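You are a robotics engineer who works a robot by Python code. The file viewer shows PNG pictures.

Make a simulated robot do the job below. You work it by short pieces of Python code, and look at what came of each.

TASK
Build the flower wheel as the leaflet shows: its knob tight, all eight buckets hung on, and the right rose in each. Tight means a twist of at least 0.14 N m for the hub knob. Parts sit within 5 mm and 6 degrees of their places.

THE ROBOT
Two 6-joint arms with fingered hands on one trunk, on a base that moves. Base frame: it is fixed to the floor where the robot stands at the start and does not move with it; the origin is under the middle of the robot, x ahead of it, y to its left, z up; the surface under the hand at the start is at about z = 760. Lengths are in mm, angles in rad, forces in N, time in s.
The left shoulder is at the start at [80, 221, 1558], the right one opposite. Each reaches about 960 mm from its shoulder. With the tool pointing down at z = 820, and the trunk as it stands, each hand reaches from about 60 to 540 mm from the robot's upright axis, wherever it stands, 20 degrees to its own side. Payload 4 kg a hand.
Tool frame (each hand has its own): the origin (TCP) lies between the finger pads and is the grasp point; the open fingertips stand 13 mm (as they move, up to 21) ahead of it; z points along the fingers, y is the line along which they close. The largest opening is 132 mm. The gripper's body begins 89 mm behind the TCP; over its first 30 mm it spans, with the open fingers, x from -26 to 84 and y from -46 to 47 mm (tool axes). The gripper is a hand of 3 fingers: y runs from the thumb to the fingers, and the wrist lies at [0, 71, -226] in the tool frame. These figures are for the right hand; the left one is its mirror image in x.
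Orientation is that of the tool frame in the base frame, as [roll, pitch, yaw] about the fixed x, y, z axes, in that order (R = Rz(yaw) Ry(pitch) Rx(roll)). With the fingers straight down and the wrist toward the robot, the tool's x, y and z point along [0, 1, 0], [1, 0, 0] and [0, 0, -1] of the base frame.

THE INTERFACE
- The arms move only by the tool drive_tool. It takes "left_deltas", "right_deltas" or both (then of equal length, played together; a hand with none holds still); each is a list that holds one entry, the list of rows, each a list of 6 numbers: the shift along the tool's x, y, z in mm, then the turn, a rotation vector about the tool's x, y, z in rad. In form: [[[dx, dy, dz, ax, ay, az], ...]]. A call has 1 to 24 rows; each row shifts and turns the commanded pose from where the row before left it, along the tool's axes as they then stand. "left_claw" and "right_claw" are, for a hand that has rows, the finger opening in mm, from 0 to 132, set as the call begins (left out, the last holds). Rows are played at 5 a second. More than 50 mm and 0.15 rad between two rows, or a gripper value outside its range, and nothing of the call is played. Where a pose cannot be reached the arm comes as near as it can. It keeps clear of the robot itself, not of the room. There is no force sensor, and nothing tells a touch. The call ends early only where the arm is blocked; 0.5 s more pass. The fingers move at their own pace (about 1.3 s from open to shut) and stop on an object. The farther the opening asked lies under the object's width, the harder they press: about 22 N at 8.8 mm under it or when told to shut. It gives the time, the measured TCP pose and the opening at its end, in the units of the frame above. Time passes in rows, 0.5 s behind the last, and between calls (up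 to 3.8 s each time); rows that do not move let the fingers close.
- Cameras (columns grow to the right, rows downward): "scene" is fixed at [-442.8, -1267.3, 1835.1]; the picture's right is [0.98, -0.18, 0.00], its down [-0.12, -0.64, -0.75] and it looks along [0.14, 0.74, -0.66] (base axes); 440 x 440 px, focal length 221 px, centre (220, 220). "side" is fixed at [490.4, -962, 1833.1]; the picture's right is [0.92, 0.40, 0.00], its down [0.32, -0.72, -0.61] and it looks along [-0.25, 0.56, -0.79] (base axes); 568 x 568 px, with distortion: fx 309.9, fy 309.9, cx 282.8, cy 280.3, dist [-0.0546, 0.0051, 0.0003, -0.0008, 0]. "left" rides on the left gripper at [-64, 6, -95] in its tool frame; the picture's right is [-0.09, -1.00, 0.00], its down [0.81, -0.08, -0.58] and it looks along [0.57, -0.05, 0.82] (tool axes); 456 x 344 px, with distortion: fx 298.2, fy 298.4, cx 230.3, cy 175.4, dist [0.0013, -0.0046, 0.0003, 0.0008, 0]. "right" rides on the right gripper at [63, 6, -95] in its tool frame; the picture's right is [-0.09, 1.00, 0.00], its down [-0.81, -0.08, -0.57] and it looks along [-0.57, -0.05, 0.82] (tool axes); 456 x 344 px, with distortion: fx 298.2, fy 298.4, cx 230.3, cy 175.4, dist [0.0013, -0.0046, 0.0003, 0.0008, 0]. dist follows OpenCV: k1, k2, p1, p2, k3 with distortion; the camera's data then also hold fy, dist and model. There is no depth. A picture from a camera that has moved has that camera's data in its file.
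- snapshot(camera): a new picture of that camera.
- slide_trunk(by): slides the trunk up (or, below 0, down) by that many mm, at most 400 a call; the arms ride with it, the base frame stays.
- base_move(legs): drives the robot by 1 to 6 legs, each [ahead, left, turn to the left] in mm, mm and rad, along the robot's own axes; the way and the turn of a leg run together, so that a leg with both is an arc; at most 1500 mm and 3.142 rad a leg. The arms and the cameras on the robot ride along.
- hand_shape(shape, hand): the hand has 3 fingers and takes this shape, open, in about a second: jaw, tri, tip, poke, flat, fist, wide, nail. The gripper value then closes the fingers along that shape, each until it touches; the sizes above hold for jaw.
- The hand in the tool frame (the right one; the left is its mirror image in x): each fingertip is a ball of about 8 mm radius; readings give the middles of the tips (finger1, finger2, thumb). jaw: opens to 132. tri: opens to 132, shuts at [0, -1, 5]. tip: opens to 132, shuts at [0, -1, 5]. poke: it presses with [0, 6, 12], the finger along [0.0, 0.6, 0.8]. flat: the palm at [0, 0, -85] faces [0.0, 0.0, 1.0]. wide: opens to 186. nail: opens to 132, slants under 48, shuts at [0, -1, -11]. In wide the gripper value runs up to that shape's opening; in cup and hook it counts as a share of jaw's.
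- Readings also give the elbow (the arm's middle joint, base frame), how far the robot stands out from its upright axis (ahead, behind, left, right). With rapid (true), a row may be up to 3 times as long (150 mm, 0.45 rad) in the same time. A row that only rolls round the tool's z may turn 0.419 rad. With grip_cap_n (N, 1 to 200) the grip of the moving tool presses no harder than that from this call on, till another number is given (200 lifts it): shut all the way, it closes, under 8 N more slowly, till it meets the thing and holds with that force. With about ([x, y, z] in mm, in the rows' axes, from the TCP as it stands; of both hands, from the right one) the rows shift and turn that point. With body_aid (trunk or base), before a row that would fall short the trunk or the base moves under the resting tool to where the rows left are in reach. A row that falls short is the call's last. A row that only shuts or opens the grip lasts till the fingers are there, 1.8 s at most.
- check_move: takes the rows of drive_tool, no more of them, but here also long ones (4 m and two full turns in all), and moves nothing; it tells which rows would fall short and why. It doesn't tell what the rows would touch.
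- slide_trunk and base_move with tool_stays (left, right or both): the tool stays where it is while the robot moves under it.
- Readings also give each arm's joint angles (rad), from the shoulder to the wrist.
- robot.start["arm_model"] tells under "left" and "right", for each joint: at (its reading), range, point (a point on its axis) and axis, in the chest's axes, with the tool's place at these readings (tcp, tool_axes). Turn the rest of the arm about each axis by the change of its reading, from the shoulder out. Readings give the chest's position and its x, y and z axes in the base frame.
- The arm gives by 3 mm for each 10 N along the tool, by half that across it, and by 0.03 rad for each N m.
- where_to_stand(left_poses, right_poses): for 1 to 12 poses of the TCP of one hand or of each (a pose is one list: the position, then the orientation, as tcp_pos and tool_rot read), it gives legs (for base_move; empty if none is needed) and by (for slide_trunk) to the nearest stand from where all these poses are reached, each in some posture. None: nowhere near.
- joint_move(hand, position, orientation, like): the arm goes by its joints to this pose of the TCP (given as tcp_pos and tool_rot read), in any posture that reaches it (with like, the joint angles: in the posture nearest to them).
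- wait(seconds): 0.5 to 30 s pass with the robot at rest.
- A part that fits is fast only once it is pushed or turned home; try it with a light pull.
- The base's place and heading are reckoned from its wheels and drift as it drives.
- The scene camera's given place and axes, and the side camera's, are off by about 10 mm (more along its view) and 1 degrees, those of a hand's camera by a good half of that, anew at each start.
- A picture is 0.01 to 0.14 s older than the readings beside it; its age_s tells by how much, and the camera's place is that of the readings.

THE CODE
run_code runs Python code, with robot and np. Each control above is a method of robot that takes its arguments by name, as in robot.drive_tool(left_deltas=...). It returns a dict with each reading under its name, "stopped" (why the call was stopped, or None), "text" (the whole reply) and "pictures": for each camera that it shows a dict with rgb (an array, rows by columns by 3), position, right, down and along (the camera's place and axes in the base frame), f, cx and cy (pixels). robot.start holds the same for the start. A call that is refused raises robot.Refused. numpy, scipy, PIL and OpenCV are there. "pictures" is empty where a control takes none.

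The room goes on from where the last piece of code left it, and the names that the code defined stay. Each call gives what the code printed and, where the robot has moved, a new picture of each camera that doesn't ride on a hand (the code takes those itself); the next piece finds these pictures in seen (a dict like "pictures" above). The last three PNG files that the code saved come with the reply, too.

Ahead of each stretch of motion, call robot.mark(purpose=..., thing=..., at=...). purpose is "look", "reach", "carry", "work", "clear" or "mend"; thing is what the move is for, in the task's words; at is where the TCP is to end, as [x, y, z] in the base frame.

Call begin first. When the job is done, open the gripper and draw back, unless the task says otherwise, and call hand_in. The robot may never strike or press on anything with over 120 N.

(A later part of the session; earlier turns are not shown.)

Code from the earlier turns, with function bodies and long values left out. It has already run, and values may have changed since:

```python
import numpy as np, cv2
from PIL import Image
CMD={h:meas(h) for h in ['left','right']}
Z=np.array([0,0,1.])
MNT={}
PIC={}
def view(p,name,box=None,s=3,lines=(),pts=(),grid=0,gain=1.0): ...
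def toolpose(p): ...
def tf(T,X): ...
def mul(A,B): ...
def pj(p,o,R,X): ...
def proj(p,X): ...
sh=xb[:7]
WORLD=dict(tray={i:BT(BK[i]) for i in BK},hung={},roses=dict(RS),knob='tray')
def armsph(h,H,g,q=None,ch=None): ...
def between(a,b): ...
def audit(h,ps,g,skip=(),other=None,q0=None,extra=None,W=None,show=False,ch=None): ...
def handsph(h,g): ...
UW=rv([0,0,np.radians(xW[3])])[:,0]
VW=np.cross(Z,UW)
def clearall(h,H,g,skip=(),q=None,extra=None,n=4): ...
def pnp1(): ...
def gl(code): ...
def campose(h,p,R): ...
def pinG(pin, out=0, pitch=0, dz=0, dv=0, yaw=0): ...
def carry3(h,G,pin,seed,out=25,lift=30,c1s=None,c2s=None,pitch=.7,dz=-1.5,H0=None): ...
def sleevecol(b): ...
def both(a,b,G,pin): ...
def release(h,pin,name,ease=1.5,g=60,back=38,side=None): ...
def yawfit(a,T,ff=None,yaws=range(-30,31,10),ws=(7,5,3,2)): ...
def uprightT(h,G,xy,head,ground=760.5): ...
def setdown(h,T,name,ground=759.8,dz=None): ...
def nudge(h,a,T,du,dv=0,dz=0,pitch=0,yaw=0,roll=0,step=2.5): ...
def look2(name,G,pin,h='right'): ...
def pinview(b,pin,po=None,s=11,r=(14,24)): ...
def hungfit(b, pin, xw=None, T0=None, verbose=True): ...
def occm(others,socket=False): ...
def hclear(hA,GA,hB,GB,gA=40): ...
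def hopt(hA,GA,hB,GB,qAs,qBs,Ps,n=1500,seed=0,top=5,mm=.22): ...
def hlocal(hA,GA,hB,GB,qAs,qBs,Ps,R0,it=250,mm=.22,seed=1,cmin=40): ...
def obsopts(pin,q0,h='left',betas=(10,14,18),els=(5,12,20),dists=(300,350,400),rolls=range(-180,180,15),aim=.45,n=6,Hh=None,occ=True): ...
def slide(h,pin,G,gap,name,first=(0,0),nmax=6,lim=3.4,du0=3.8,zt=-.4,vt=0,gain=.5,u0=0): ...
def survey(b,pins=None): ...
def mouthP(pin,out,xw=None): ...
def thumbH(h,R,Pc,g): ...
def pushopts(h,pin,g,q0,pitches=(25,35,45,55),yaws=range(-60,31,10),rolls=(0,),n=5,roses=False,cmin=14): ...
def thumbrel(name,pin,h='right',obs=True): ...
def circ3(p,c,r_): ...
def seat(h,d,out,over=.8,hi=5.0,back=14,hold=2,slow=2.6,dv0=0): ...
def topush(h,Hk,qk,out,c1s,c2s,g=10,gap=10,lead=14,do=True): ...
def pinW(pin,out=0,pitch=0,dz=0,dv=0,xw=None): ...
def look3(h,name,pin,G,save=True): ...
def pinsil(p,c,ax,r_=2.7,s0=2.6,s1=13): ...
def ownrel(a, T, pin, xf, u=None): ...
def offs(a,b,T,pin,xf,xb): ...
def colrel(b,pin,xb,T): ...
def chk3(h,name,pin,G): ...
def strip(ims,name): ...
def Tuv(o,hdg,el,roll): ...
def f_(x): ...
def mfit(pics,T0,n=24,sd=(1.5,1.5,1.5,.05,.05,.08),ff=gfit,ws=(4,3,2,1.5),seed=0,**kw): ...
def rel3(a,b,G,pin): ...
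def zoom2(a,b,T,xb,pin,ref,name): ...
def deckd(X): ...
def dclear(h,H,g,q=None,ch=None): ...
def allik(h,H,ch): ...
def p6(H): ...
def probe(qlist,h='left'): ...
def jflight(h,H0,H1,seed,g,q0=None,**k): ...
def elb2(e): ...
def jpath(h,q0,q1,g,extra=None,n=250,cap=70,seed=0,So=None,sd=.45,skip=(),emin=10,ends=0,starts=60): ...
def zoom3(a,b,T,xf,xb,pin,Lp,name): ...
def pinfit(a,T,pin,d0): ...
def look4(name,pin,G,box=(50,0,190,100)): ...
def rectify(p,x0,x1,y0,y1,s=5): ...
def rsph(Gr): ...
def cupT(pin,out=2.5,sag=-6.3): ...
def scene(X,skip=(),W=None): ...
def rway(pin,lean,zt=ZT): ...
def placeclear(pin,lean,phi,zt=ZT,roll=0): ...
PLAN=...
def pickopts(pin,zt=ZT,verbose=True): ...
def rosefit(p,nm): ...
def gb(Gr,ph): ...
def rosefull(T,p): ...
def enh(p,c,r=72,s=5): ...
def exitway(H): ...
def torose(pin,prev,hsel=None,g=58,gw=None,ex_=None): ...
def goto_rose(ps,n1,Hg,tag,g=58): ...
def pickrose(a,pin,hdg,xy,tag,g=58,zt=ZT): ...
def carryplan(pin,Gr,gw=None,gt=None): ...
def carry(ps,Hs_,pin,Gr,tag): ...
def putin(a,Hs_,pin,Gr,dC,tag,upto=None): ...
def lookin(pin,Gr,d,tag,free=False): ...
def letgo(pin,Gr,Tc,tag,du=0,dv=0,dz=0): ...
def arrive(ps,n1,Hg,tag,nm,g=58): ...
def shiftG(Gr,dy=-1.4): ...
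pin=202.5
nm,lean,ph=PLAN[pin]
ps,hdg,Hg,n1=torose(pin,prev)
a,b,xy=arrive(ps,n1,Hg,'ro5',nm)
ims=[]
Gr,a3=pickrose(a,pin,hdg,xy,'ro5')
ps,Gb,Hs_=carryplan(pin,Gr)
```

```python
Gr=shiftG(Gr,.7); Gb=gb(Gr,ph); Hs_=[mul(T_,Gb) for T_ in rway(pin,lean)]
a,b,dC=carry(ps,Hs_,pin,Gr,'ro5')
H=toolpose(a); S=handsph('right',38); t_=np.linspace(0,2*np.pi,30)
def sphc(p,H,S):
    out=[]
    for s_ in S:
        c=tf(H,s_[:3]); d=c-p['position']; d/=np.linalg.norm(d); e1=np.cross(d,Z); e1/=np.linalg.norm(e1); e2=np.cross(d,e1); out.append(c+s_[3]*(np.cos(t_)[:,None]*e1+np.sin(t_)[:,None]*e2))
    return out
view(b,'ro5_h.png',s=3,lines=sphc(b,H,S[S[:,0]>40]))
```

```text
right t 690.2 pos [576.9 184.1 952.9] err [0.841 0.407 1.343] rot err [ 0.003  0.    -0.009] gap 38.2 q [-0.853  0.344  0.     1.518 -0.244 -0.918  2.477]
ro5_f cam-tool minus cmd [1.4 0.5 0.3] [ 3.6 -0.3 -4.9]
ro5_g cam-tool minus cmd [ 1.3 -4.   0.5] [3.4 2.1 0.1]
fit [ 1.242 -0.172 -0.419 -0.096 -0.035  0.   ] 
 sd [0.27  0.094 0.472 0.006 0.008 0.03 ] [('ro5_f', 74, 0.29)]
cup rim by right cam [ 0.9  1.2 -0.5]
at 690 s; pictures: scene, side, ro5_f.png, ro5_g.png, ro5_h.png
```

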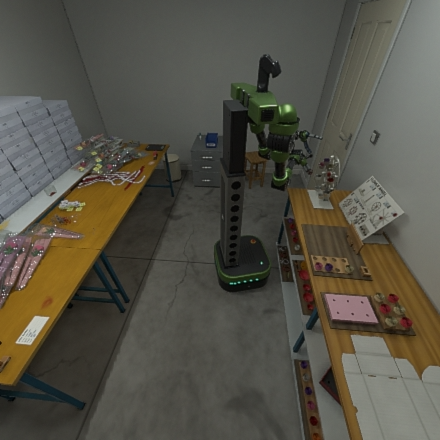

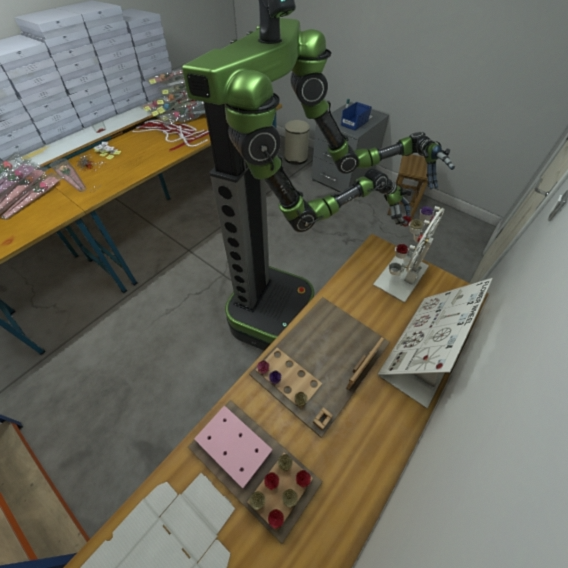

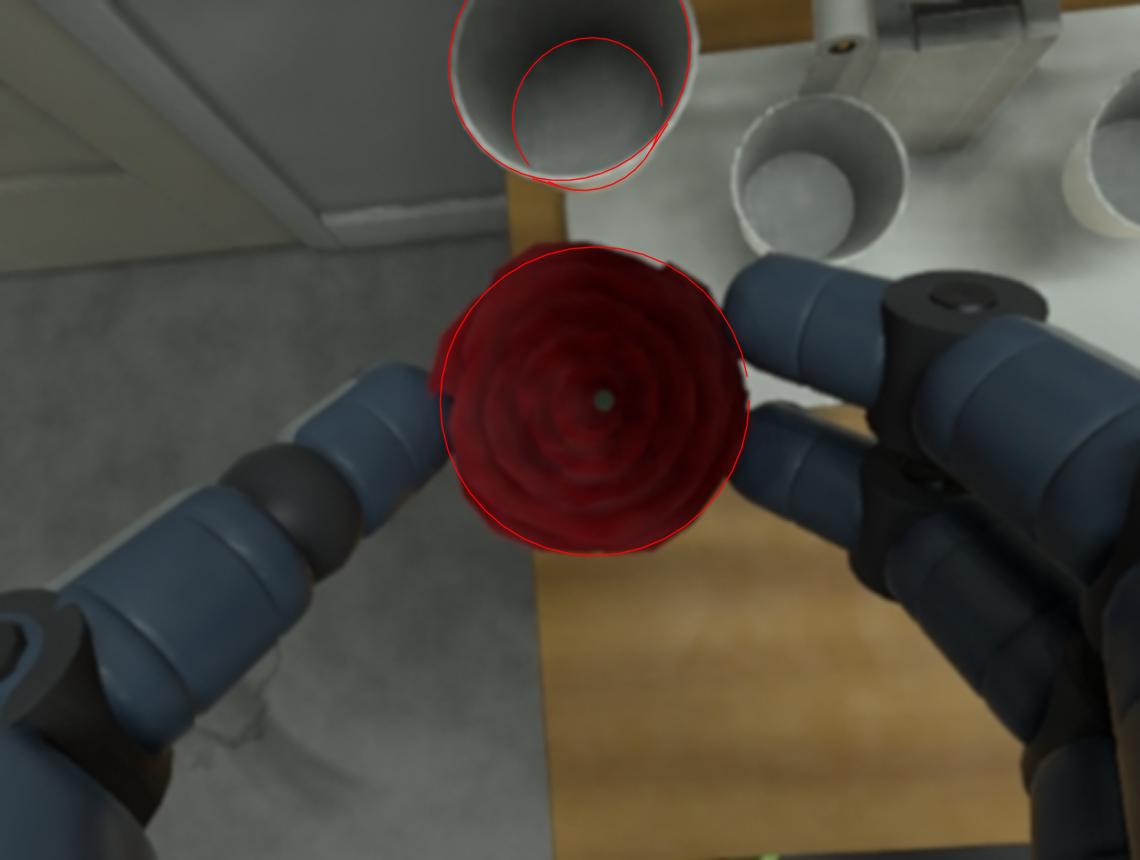

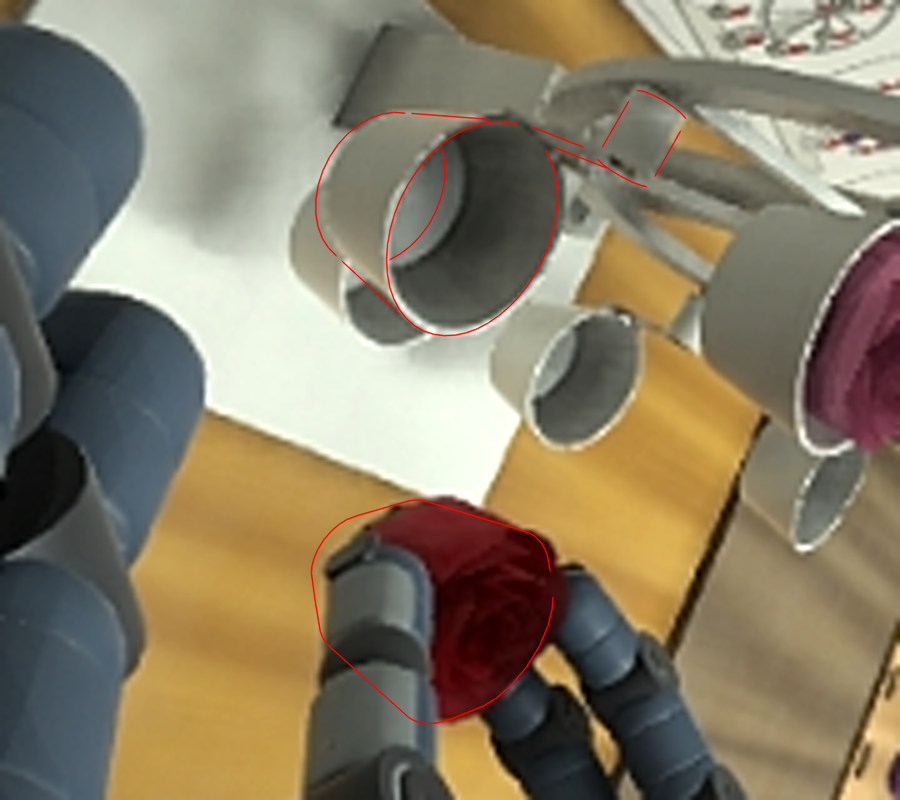

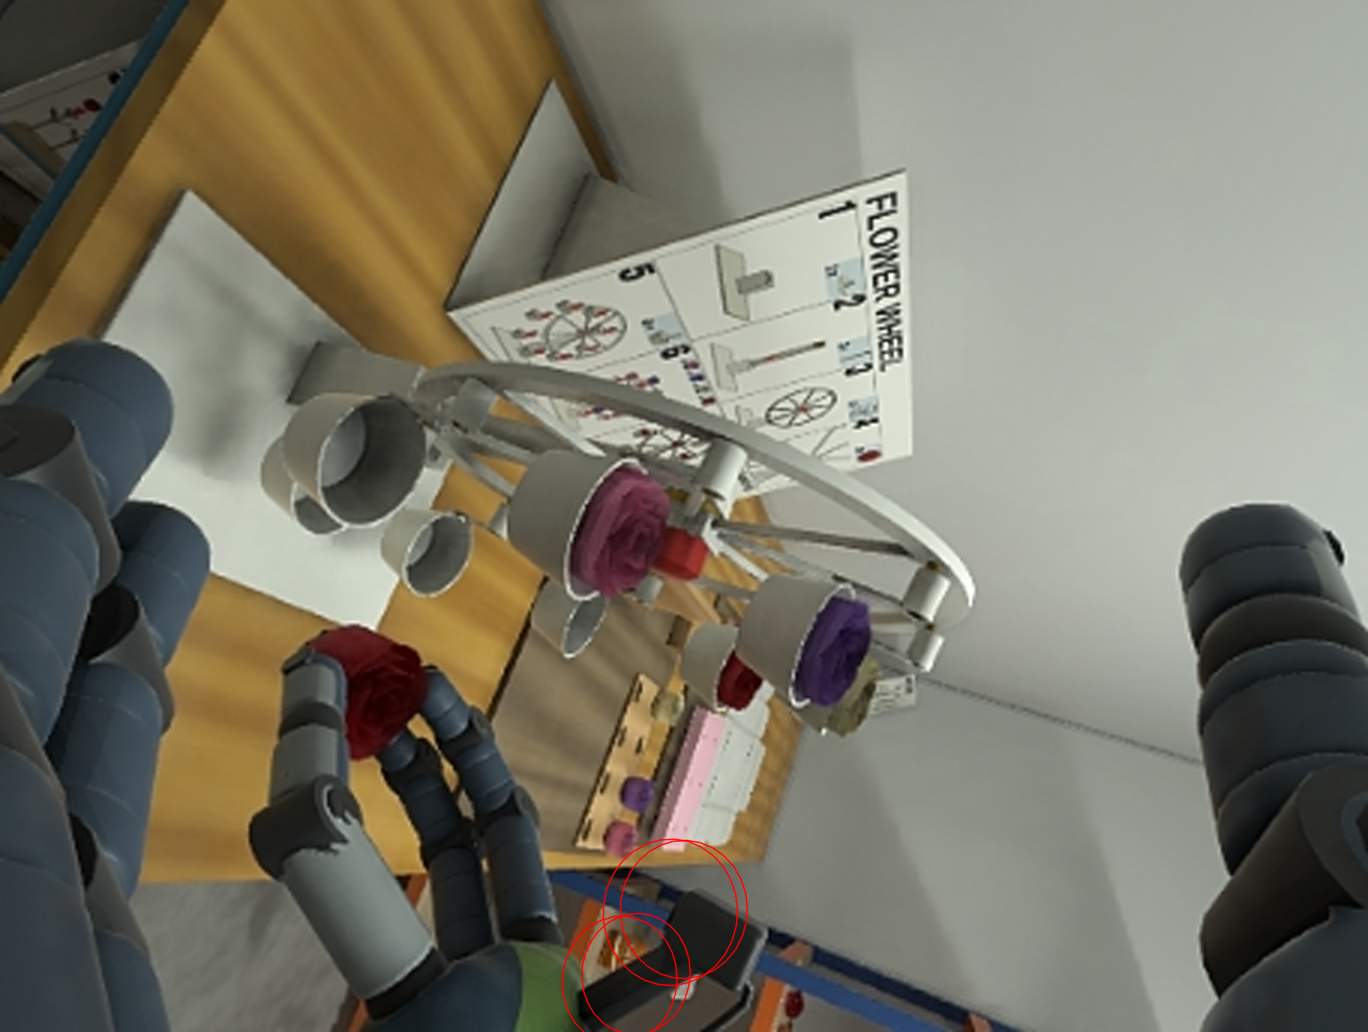

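```python
Hs_[-1]=(Hs_[-1][0]+UW*1.0-Z*1.0,Hs_[-1][1])
a,b,Tc=putin(a,Hs_,pin,Gr,dC,'ro5')
view(b,'ro5_lc.png',s=4,box=(60,90,300,290),gain=1.2)
```

```text
right n 9 ikerr 0.000 margin 0.57 step 0.04 clear 8 wheel @7 hands 118 elbow 110 q [-0.72  0.44  1.31 -0.11 -0.78  2.32]
right t 693.0 pos [651.6 161.8 931.5] err [ 1.34  -2.28   0.969] rot err [ 0.004  0.002 -0.002] gap 38.2 q [-0.719  0.438  0.     1.316 -0.108 -0.791  2.321]
ro5_l cam-tool minus cmd [ 0.6 -1.6  0.5] [ 5.   1.7 -0.8]
ro5_lb cam-tool minus cmd [ 1.5 -3.5  0.3] [3.  2.3 0.2]
rose in cup frame [-0.9 -2.3 14.2]
at 693 s; pictures: scene, side, ro5_l.png, ro5_lb.png, ro5_lc.png
```

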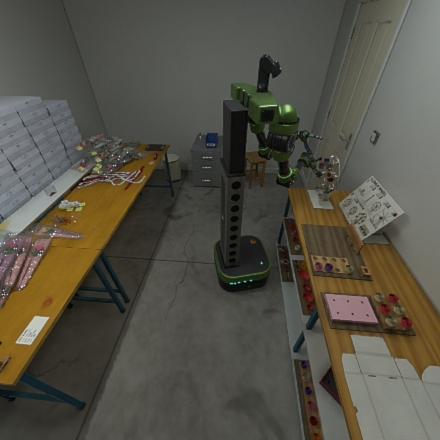

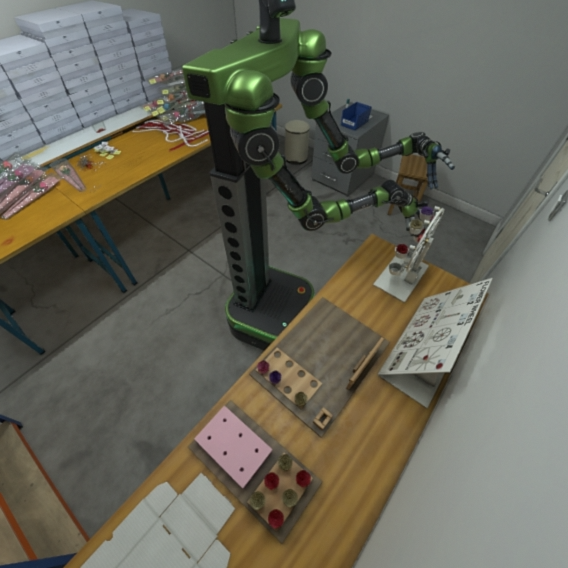

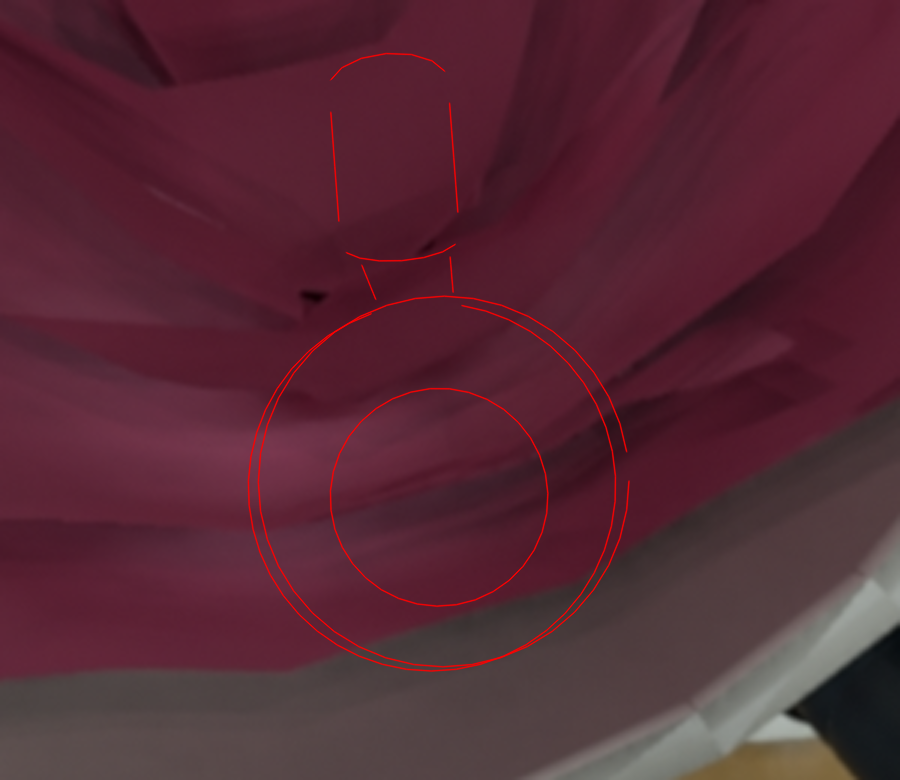

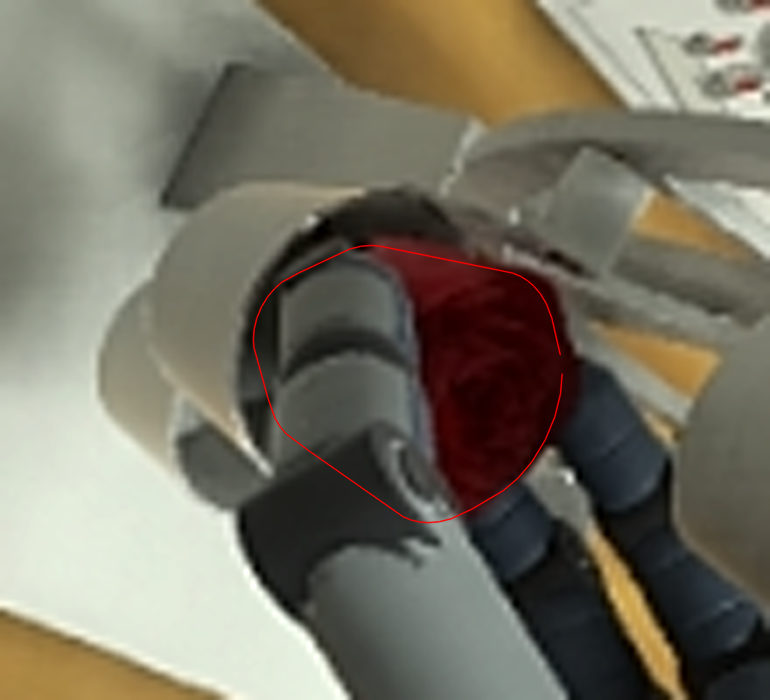

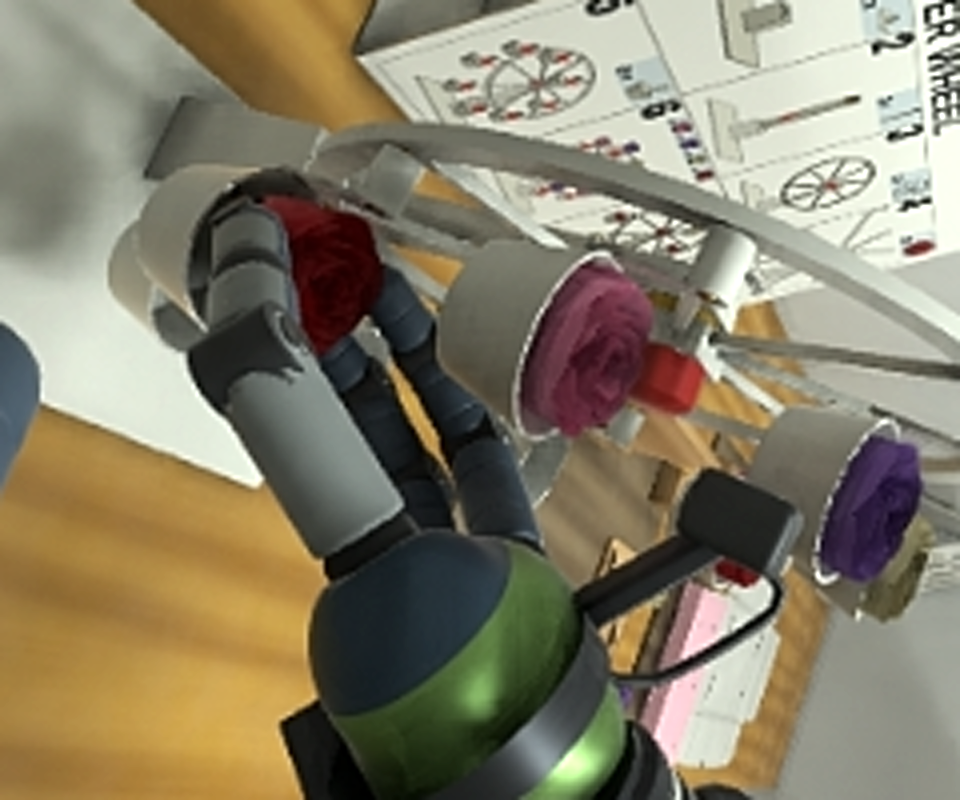

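```python
a,b,Tc=letgo(pin,Gr,Tc,'ro5',1.0,2.0,-1.0)
view(b,'ro5_nc.png',s=4,box=(60,90,300,290),gain=1.2)
```

```text
right t 694.7 pos [652.6 162.3 931.2] err [ 0.84  -3.438  1.669] rot err [ 0.005  0.003 -0.003] gap 51.6 q [-0.719  0.443  0.     1.311 -0.108 -0.789  2.323]
ro5_n cam-tool minus cmd [ 0.4 -2.1  1.7] [ 4.6  2.2 -1. ]
ro5_nb cam-tool minus cmd [ 1.5 -3.5  0.3] [3.1 2.2 0.1]
at 695 s; pictures: scene, side, ro5_n.png, ro5_nb.png, ro5_nc.png
```

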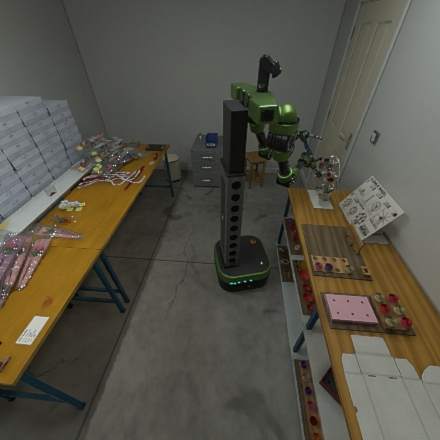

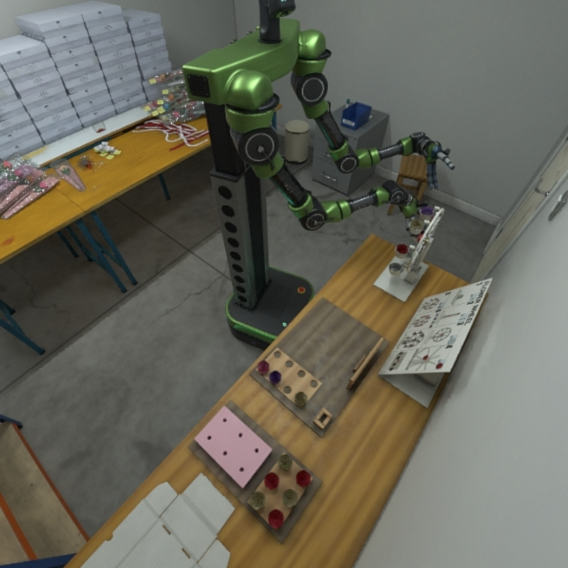

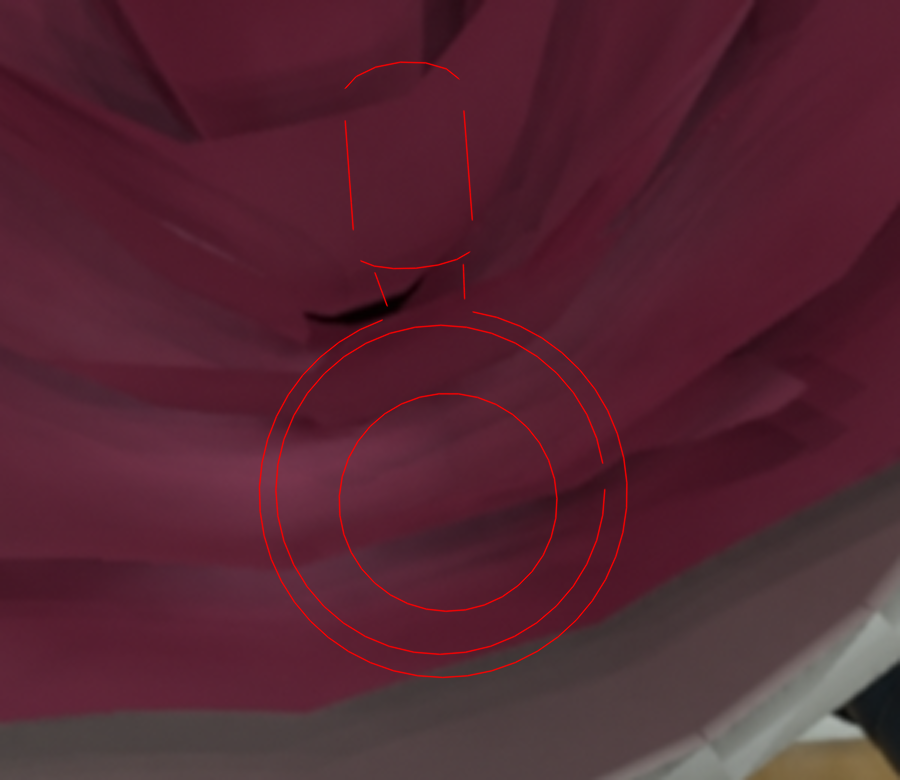

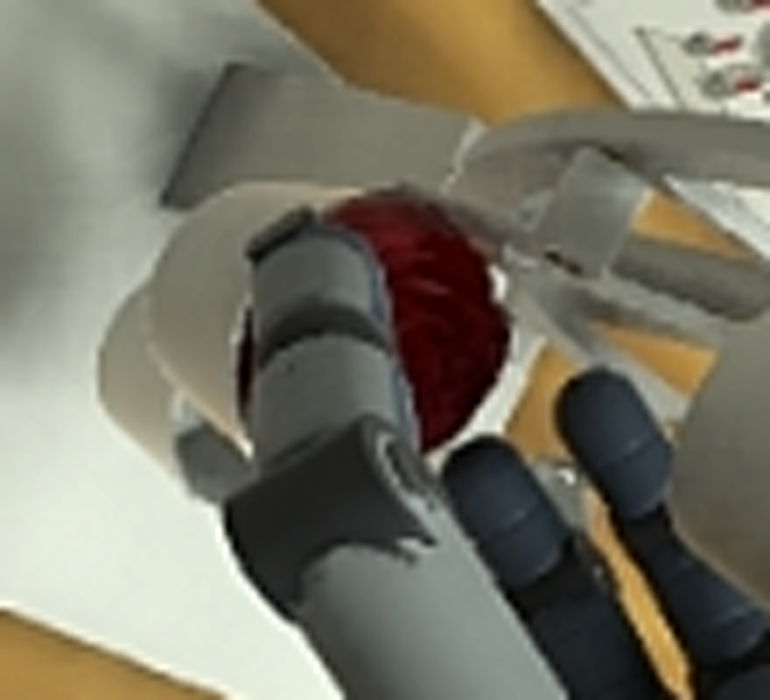

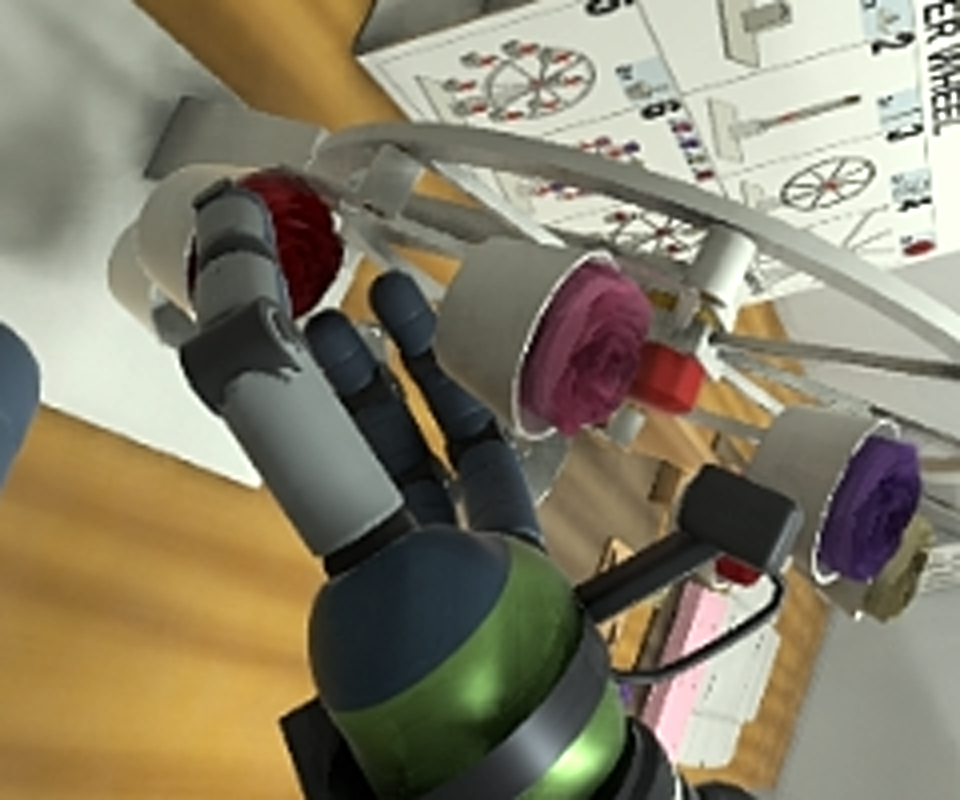

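```python
prev=pin; pin=337.5; nm,lean,ph=PLAN[pin]
ps,hdg,Hg,n1=torose(pin,prev)
Q=audit('right',ps[:8],52,show=True)
print(MNT['right'])
def camat(h,H,ref):
    o,Rt=MNT[h]; return tf(H,o),H[1]@Rt
for i,H in enumerate(ps[:14]):
    o,R=camat('right',H,a); X=tf(WORLD['hung'][337.5],(sh[5],0,sh[3])); print(i,pj(a,o,R,X[None])[0].round(),round(np.linalg.norm(X-o)))
```

```text
pink2 3.83 (-60, 10.6) [ 1.39 -0.19  1.75  0.89 -1.36  0.89] -> [-0.39 -0.03  1.93  0.16 -0.93  2.02]
pink2 4.11 (-50, 17.0) [ 1.44 -0.13  1.7   0.9  -1.54  0.75] -> [-0.39 -0.03  1.93  0.16 -0.93  2.02]
pink2 4.22 (-70, 4.2) [ 1.32 -0.24  1.79  0.84 -1.17  1.05] -> [-0.39 -0.03  1.93  0.16 -0.93  2.02]
[(array([ -40., -250.,  -50.]), array([220.,  40.,  40.]), np.float64(29.6), 881, np.float64(0.15), 20), (array([ -40., -150.,  -50.]), array([220.,  40.,  40.]), np.float64(27.9), 878, np.float64(0.15), 18)]
right n 4 ikerr 0.000 margin 0.57 step 0.04 clear 20 r157.5 @0 hands 117 elbow 112 q [-0.82  0.36  1.45 -0.21 -0.87  2.44]
right n 21 ikerr 0.000 margin 0.41 step 0.16 clear 26 pink2 @19 hands 144 elbow 14 q [ 1.43 -0.28  1.96  0.88 -1.46  0.96]
elb2 20
0 [638. 170. 935.] [-0.74  0.43  1.34 -0.13 -0.81  2.35] 12 h202.5 119 134
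1 [623. 174. 938.] [-0.77  0.4   1.38 -0.16 -0.83  2.38] 21 r202.5 117 126
2 [609. 178. 939.] [-0.79  0.38  1.42 -0.18 -0.85  2.41] 30 r202.5 117 119
3 [594. 182. 941.] [-0.82  0.36  1.45 -0.21 -0.87  2.44] 42 r202.5 119 112
4 [584. 158. 936.] [-0.8   0.29  1.54 -0.17 -0.89  2.39] 39 h202.5 145 105
5 [569. 117. 929.] [-0.76  0.19  1.67 -0.12 -0.92  2.31] 44 h202.5 188 98
6 [556.  75. 923.] [-0.71  0.1   1.77 -0.06 -0.95  2.24] 58 h112.5 231 93
7 [544.  33. 918.] [-0.65  0.02  1.86 -0.02 -0.98  2.17] 47 h337.5 273 90
right n 8 ikerr 0.000 margin 0.57 step 0.13 clear 12 h202.5 @0 hands 117 elbow 90 q [-0.65  0.02  1.86 -0.02 -0.98  2.17]
(array([ 63.2,   6. , -94.6]), array([[-0.094, -0.815, -0.572],
       [ 0.996, -0.077, -0.053],
       [-0.001, -0.575,  0.818]]))
0 [689. -43.] 270
1 [687. -71.] 276
2 [ 684. -100.] 282
3 [ 681. -128.] 288
4 [ 681. -130.] 268
5 [ 664. -135.] 235
6 [ 570. -149.] 204
7 [ 462. -162.] 178
8 [ 342. -177.] 157
9 [ 203. -193.] 145
10 [  36. -207.] 144
11 [-165. -201.] 155
12 [-205. -193.] 176
13 [-210. -167.] 204
at 695 s; pictures: none, as the robot has not moved
```

```python
a,b,xy=arrive(ps,n1,Hg,'ro6',nm)
```

```text
right t 701.4 pos [ 246.  -573.4  848.7] err [-2.91   0.069  2.563] rot err [ 0.001  0.002 -0.005] gap 57.1 q [ 1.436 -0.284  0.     1.977  0.876 -1.471  0.963]
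ro6_a cam-tool minus cmd [-3.7 -0.2  1.8] [ 0.9  2.4 -3.9]
ro6_b cam-tool minus cmd [ 1.4 -4.2  0.6] [3.7 2.2 0.2]
wheel [ 0.58 -0.77 -0.37 -0.01  0.37 -0.64]
112.5 out 3.5 sag -8.7 swing -2.2 yaw -0.8 dz 0.5 sd [0.23 0.38 0.65 1.21 0.22] 95
67.5 out 2.1 sag -9.6 swing 1.1 yaw 0.0 dz 1.3 sd [0.34 0.5  0.75 1.36 0.26] 83
337.5 out 5.3 sag -8.0 swing 1.0 yaw 0.2 dz 0.7 sd [0.35 0.57 1.07 1.27 0.42] 85
292.5 out 3.1 sag -6.9 swing -0.7 yaw 0.8 dz 0.8 sd [0.42 0.67 0.67 1.07 0.43] 101
22.5 out 3.4 sag -7.3 swing -0.1 yaw -0.4 dz 0.1 sd [0.71 0.77 0.91 1.4  0.52] 57
247.5 out 1.6 sag -5.7 swing 0.6 yaw -0.7 dz 0.2 sd [0.41 0.64 0.91 1.1  0.54] 44
202.5 out 2.3 sag -7.7 swing -2.9 yaw 1.1 dz 0.2 sd [0.22 0.41 0.45 0.67 0.33] 111
157.5 out 0.2 sag -5.1 swing 2.3 yaw -0.5 dz -0.3 sd [0.24 0.42 0.54 0.94 0.28] 105
pink2 shift [0.4 1.3] dr -0.2 [0.12 0.1  0.08] 39
at 701 s; pictures: scene, side, ro6_a.png, ro6_b.png
```

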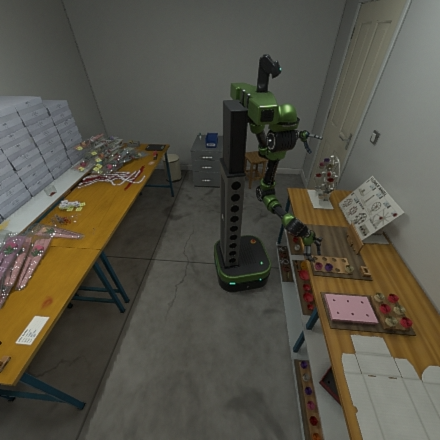

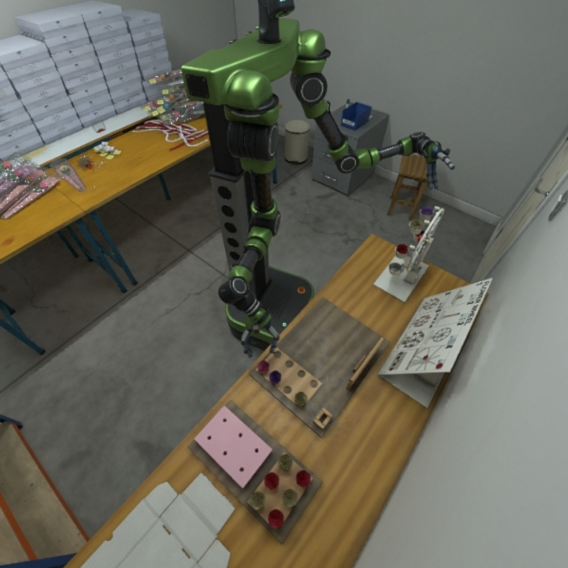

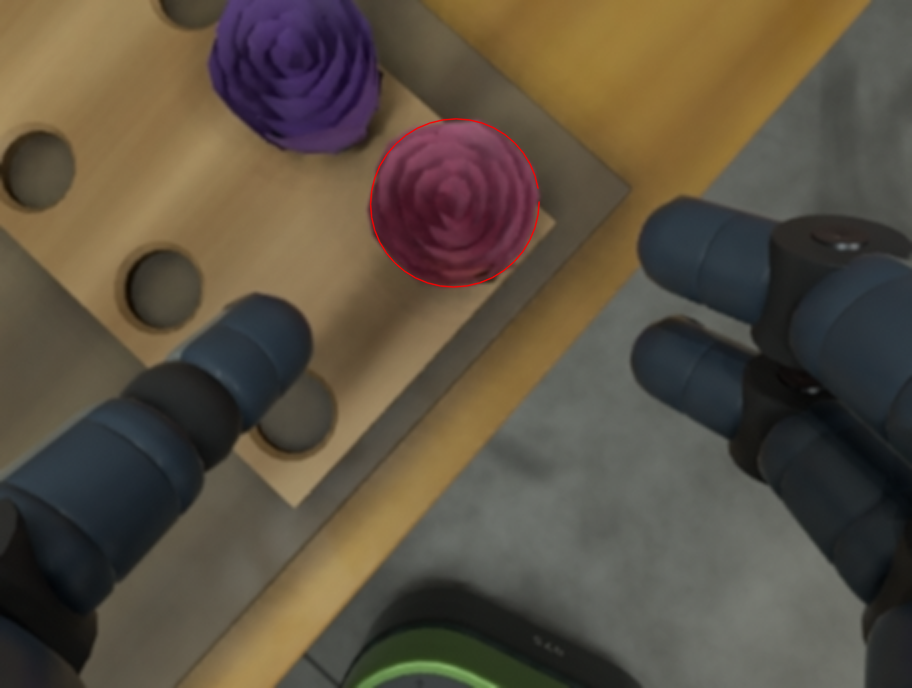

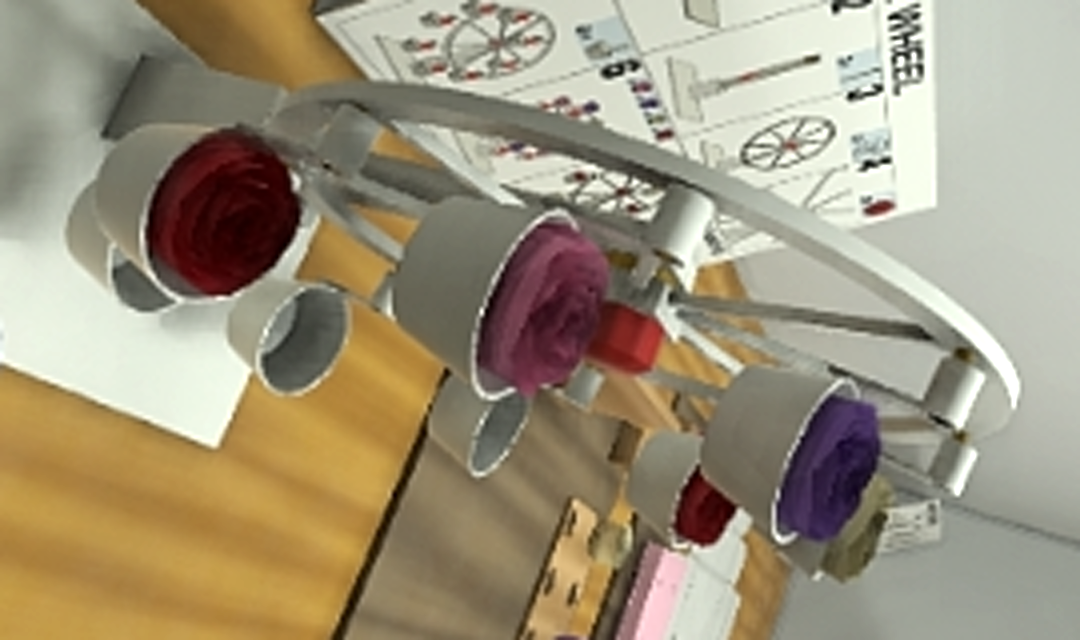

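```python
Gr,a3=pickrose(a,pin,hdg,xy,'ro6')
WORLD['hung'][337.5]=cupT(337.5,5.0,-7.8)
ps,Gb,Hs_=carryplan(pin,Gr)
for H in Hs_: print(clearall('right',H,38,skip=('h337.5',),extra=rsph(Gr),n=3))
```

```text
clear 11.5
ro6_c cam-tool minus cmd [-1.7 -2.4  0.3] [ 2.3  3.5 -7.5]
pink2 shift [ 1.2 -0.5] dr -0.4 [0.09 0.09 0.06] 34
left to go [-1.1  0.4  1.4]
right t 704.2 pos [ 265.5 -599.5  801.4] err [-2.918  0.162  0.665] rot err [ 0.003  0.003 -0.008] gap 37.7 q [ 1.384 -0.201  0.     1.768  0.885 -1.351  0.897]
ro6_d cam-tool minus cmd [-3.1 -1.1  0.8] [ 2.5  5.8 -7.5]
pink2 shift [0.1 1.4] dr -0.2 [0.12 0.1  0.08] 26
rose in tool [-18.6   0.8  29.1] plan [-18.2   1.   29.6]
[(array([220., 220.,  40.]), array([-40., -60., -50.]), np.float64(32.7), 642, np.float64(0.16), 23), (array([220., 220.,  40.]), array([ -40., -150.,  -50.]), np.float64(32.6), 641, np.float64(0.14), 22)]
right n 16 ikerr 0.000 margin 0.40 step 0.14 clear 18 purple2 @0 hands 353 elbow 18 q [-0.55 -0.17  2.11 -0.02 -0.94  2.19]
elb2 23
[('h22.5', 51.5, [13.0, -3.0, 9.0]), ('r22.5', 58.6, [13.0, -3.0, 9.0]), ('h67.5', 77.7, [66.0, -2.0, -103.0])]
[('h22.5', 29.9, [13.0, -3.0, 9.0]), ('r22.5', 38.9, [13.0, -3.0, 9.0]), ('h67.5', 55.1, [66.0, -2.0, -103.0])]
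[('h22.5', 23.4, [13.0, -3.0, 9.0]), ('r22.5', 29.4, [13.0, -3.0, 9.0]), ('wheel', 32.4, [8.0, -3.0, 16.0])]
[('wheel', 18.2, [8.0, -3.0, 16.0]), ('h22.5', 19.4, [12.0, 39.0, -17.0]), ('r22.5', 26.6, [12.0, 41.0, -26.0])]
[('wheel', 11.3, [13.0, -3.0, 9.0]), ('r22.5', 17.3, [66.0, -2.0, -103.0]), ('h22.5', 20.8, [12.0, 41.0, -26.0])]
[('r22.5', 10.6, [66.0, -2.0, -103.0]), ('wheel', 11.2, [13.0, -3.0, 9.0]), ('h22.5', 23.3, [66.0, -2.0, -103.0])]
at 704 s; pictures: scene, side, ro6_d.png
```

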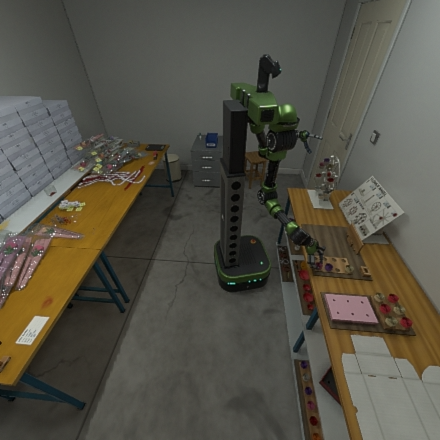

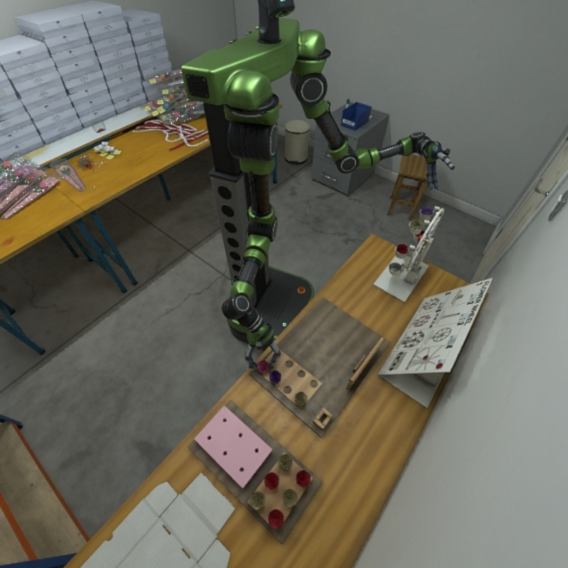

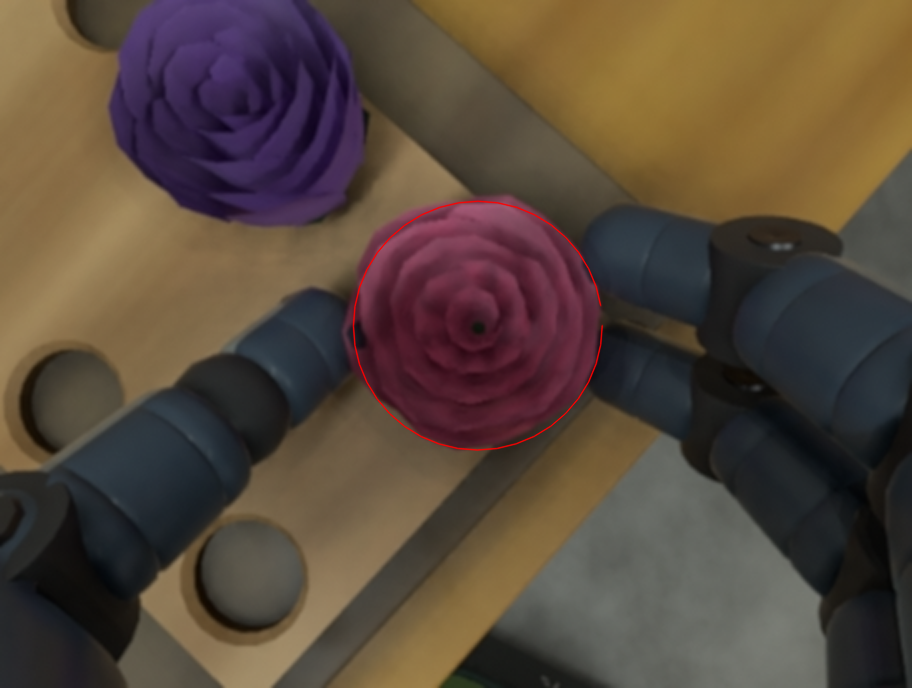

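```python
Gr=shiftG(Gr,-.4); Gb=gb(Gr,ph); Hs_=[mul(T_,Gb) for T_ in rway(pin,lean)]
a,b,dC=carry(ps,Hs_,pin,Gr,'ro6')
```

```text
right t 709.3 pos [511.7 -48.  948.2] err [ 1.747 -2.164  1.54 ] rot err [ 0.002  0.003 -0.001] gap 37.9 q [-0.548 -0.176  0.     2.122 -0.016 -0.955  2.194]
ro6_f cam-tool minus cmd [ 2.7 -3.2  0.8] [0.8 4.9 1.1]
ro6_g cam-tool minus cmd [ 1.4 -3.6  0.4] [3.1 2.2 0.2]
fit [ 2.64   1.525 -0.365  0.098 -0.048 -0.   ] 
 sd [0.269 0.098 0.471 0.005 0.006 0.03 ] [('ro6_f', 75, 0.29)]
cup rim by right cam [ 1.6  1.1 -0.5]
at 709 s; pictures: scene, side, ro6_f.png, ro6_g.png
```

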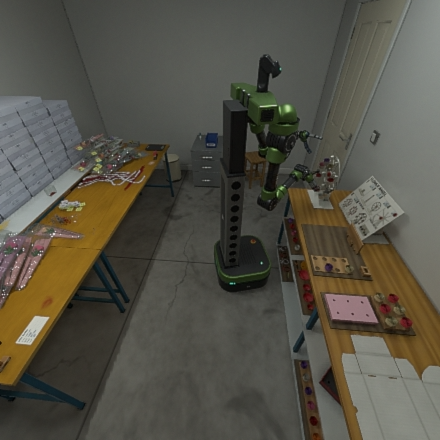

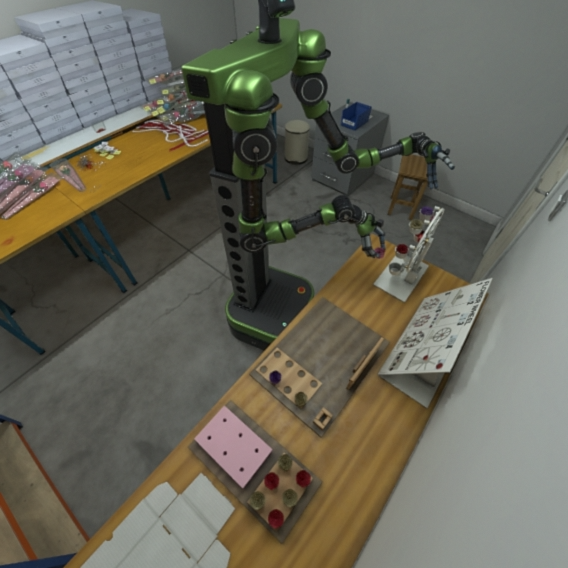

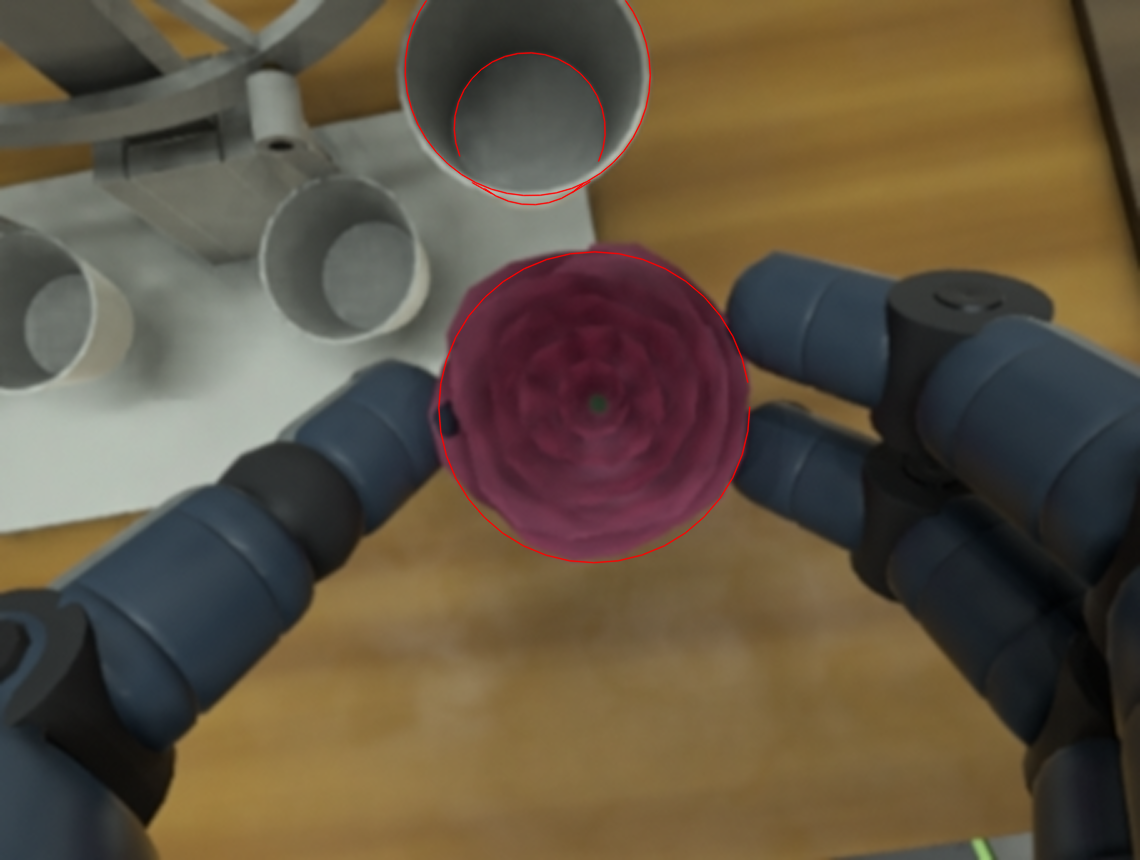

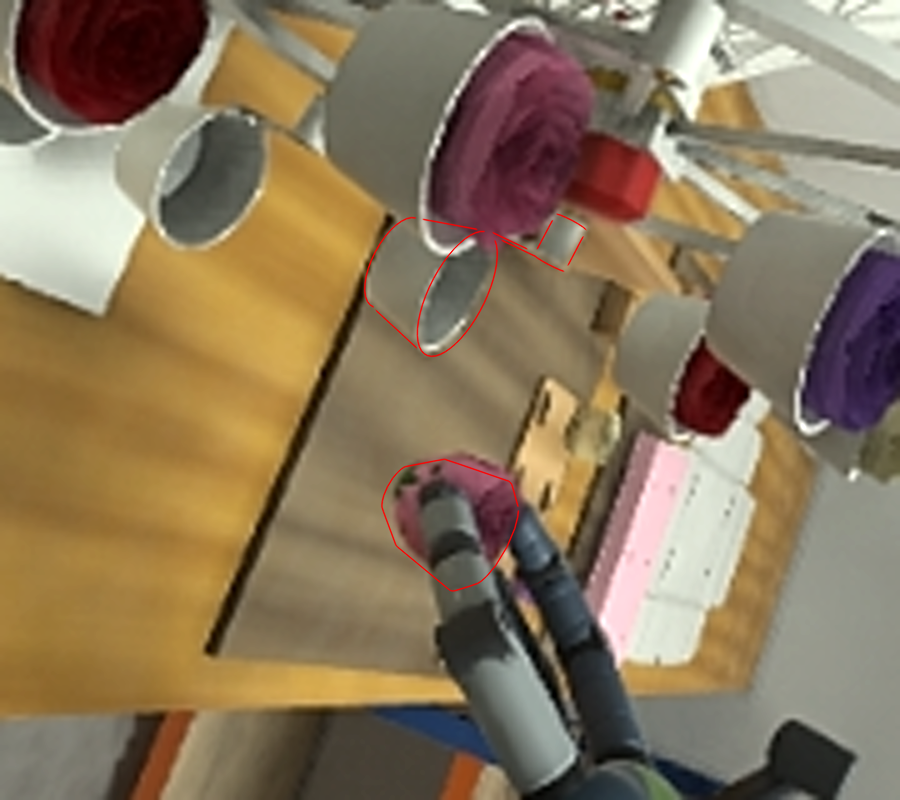

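```python
Hs_[-1]=(Hs_[-1][0]+UW*1.5-Z*1.0,Hs_[-1][1])
a,b,Tc=putin(a,Hs_,pin,Gr,dC+VW*.6,'ro6')
```

```text
right n 8 ikerr 0.000 margin 0.48 step 0.05 clear 9 r22.5 @7 hands 351 elbow 81 q [-0.39 -0.04  1.91  0.14 -0.89  2.01]
right t 711.2 pos [583.6 -64.2 928. ] err [-0.777 -1.454  0.868] rot err [ 0.     0.001 -0.001] gap 37.9 q [-0.407 -0.044  0.     1.925  0.129 -0.894  2.021]
ro6_l cam-tool minus cmd [ 0.3 -2.8  0.2] [-0.9  2.6 -1.4]
ro6_lb cam-tool minus cmd [ 1.5 -3.6  0.3] [3.  2.3 0.2]
rose in cup frame [-2.6 -0.3 13.6]
at 711 s; pictures: scene, side, ro6_l.png, ro6_lb.png
```

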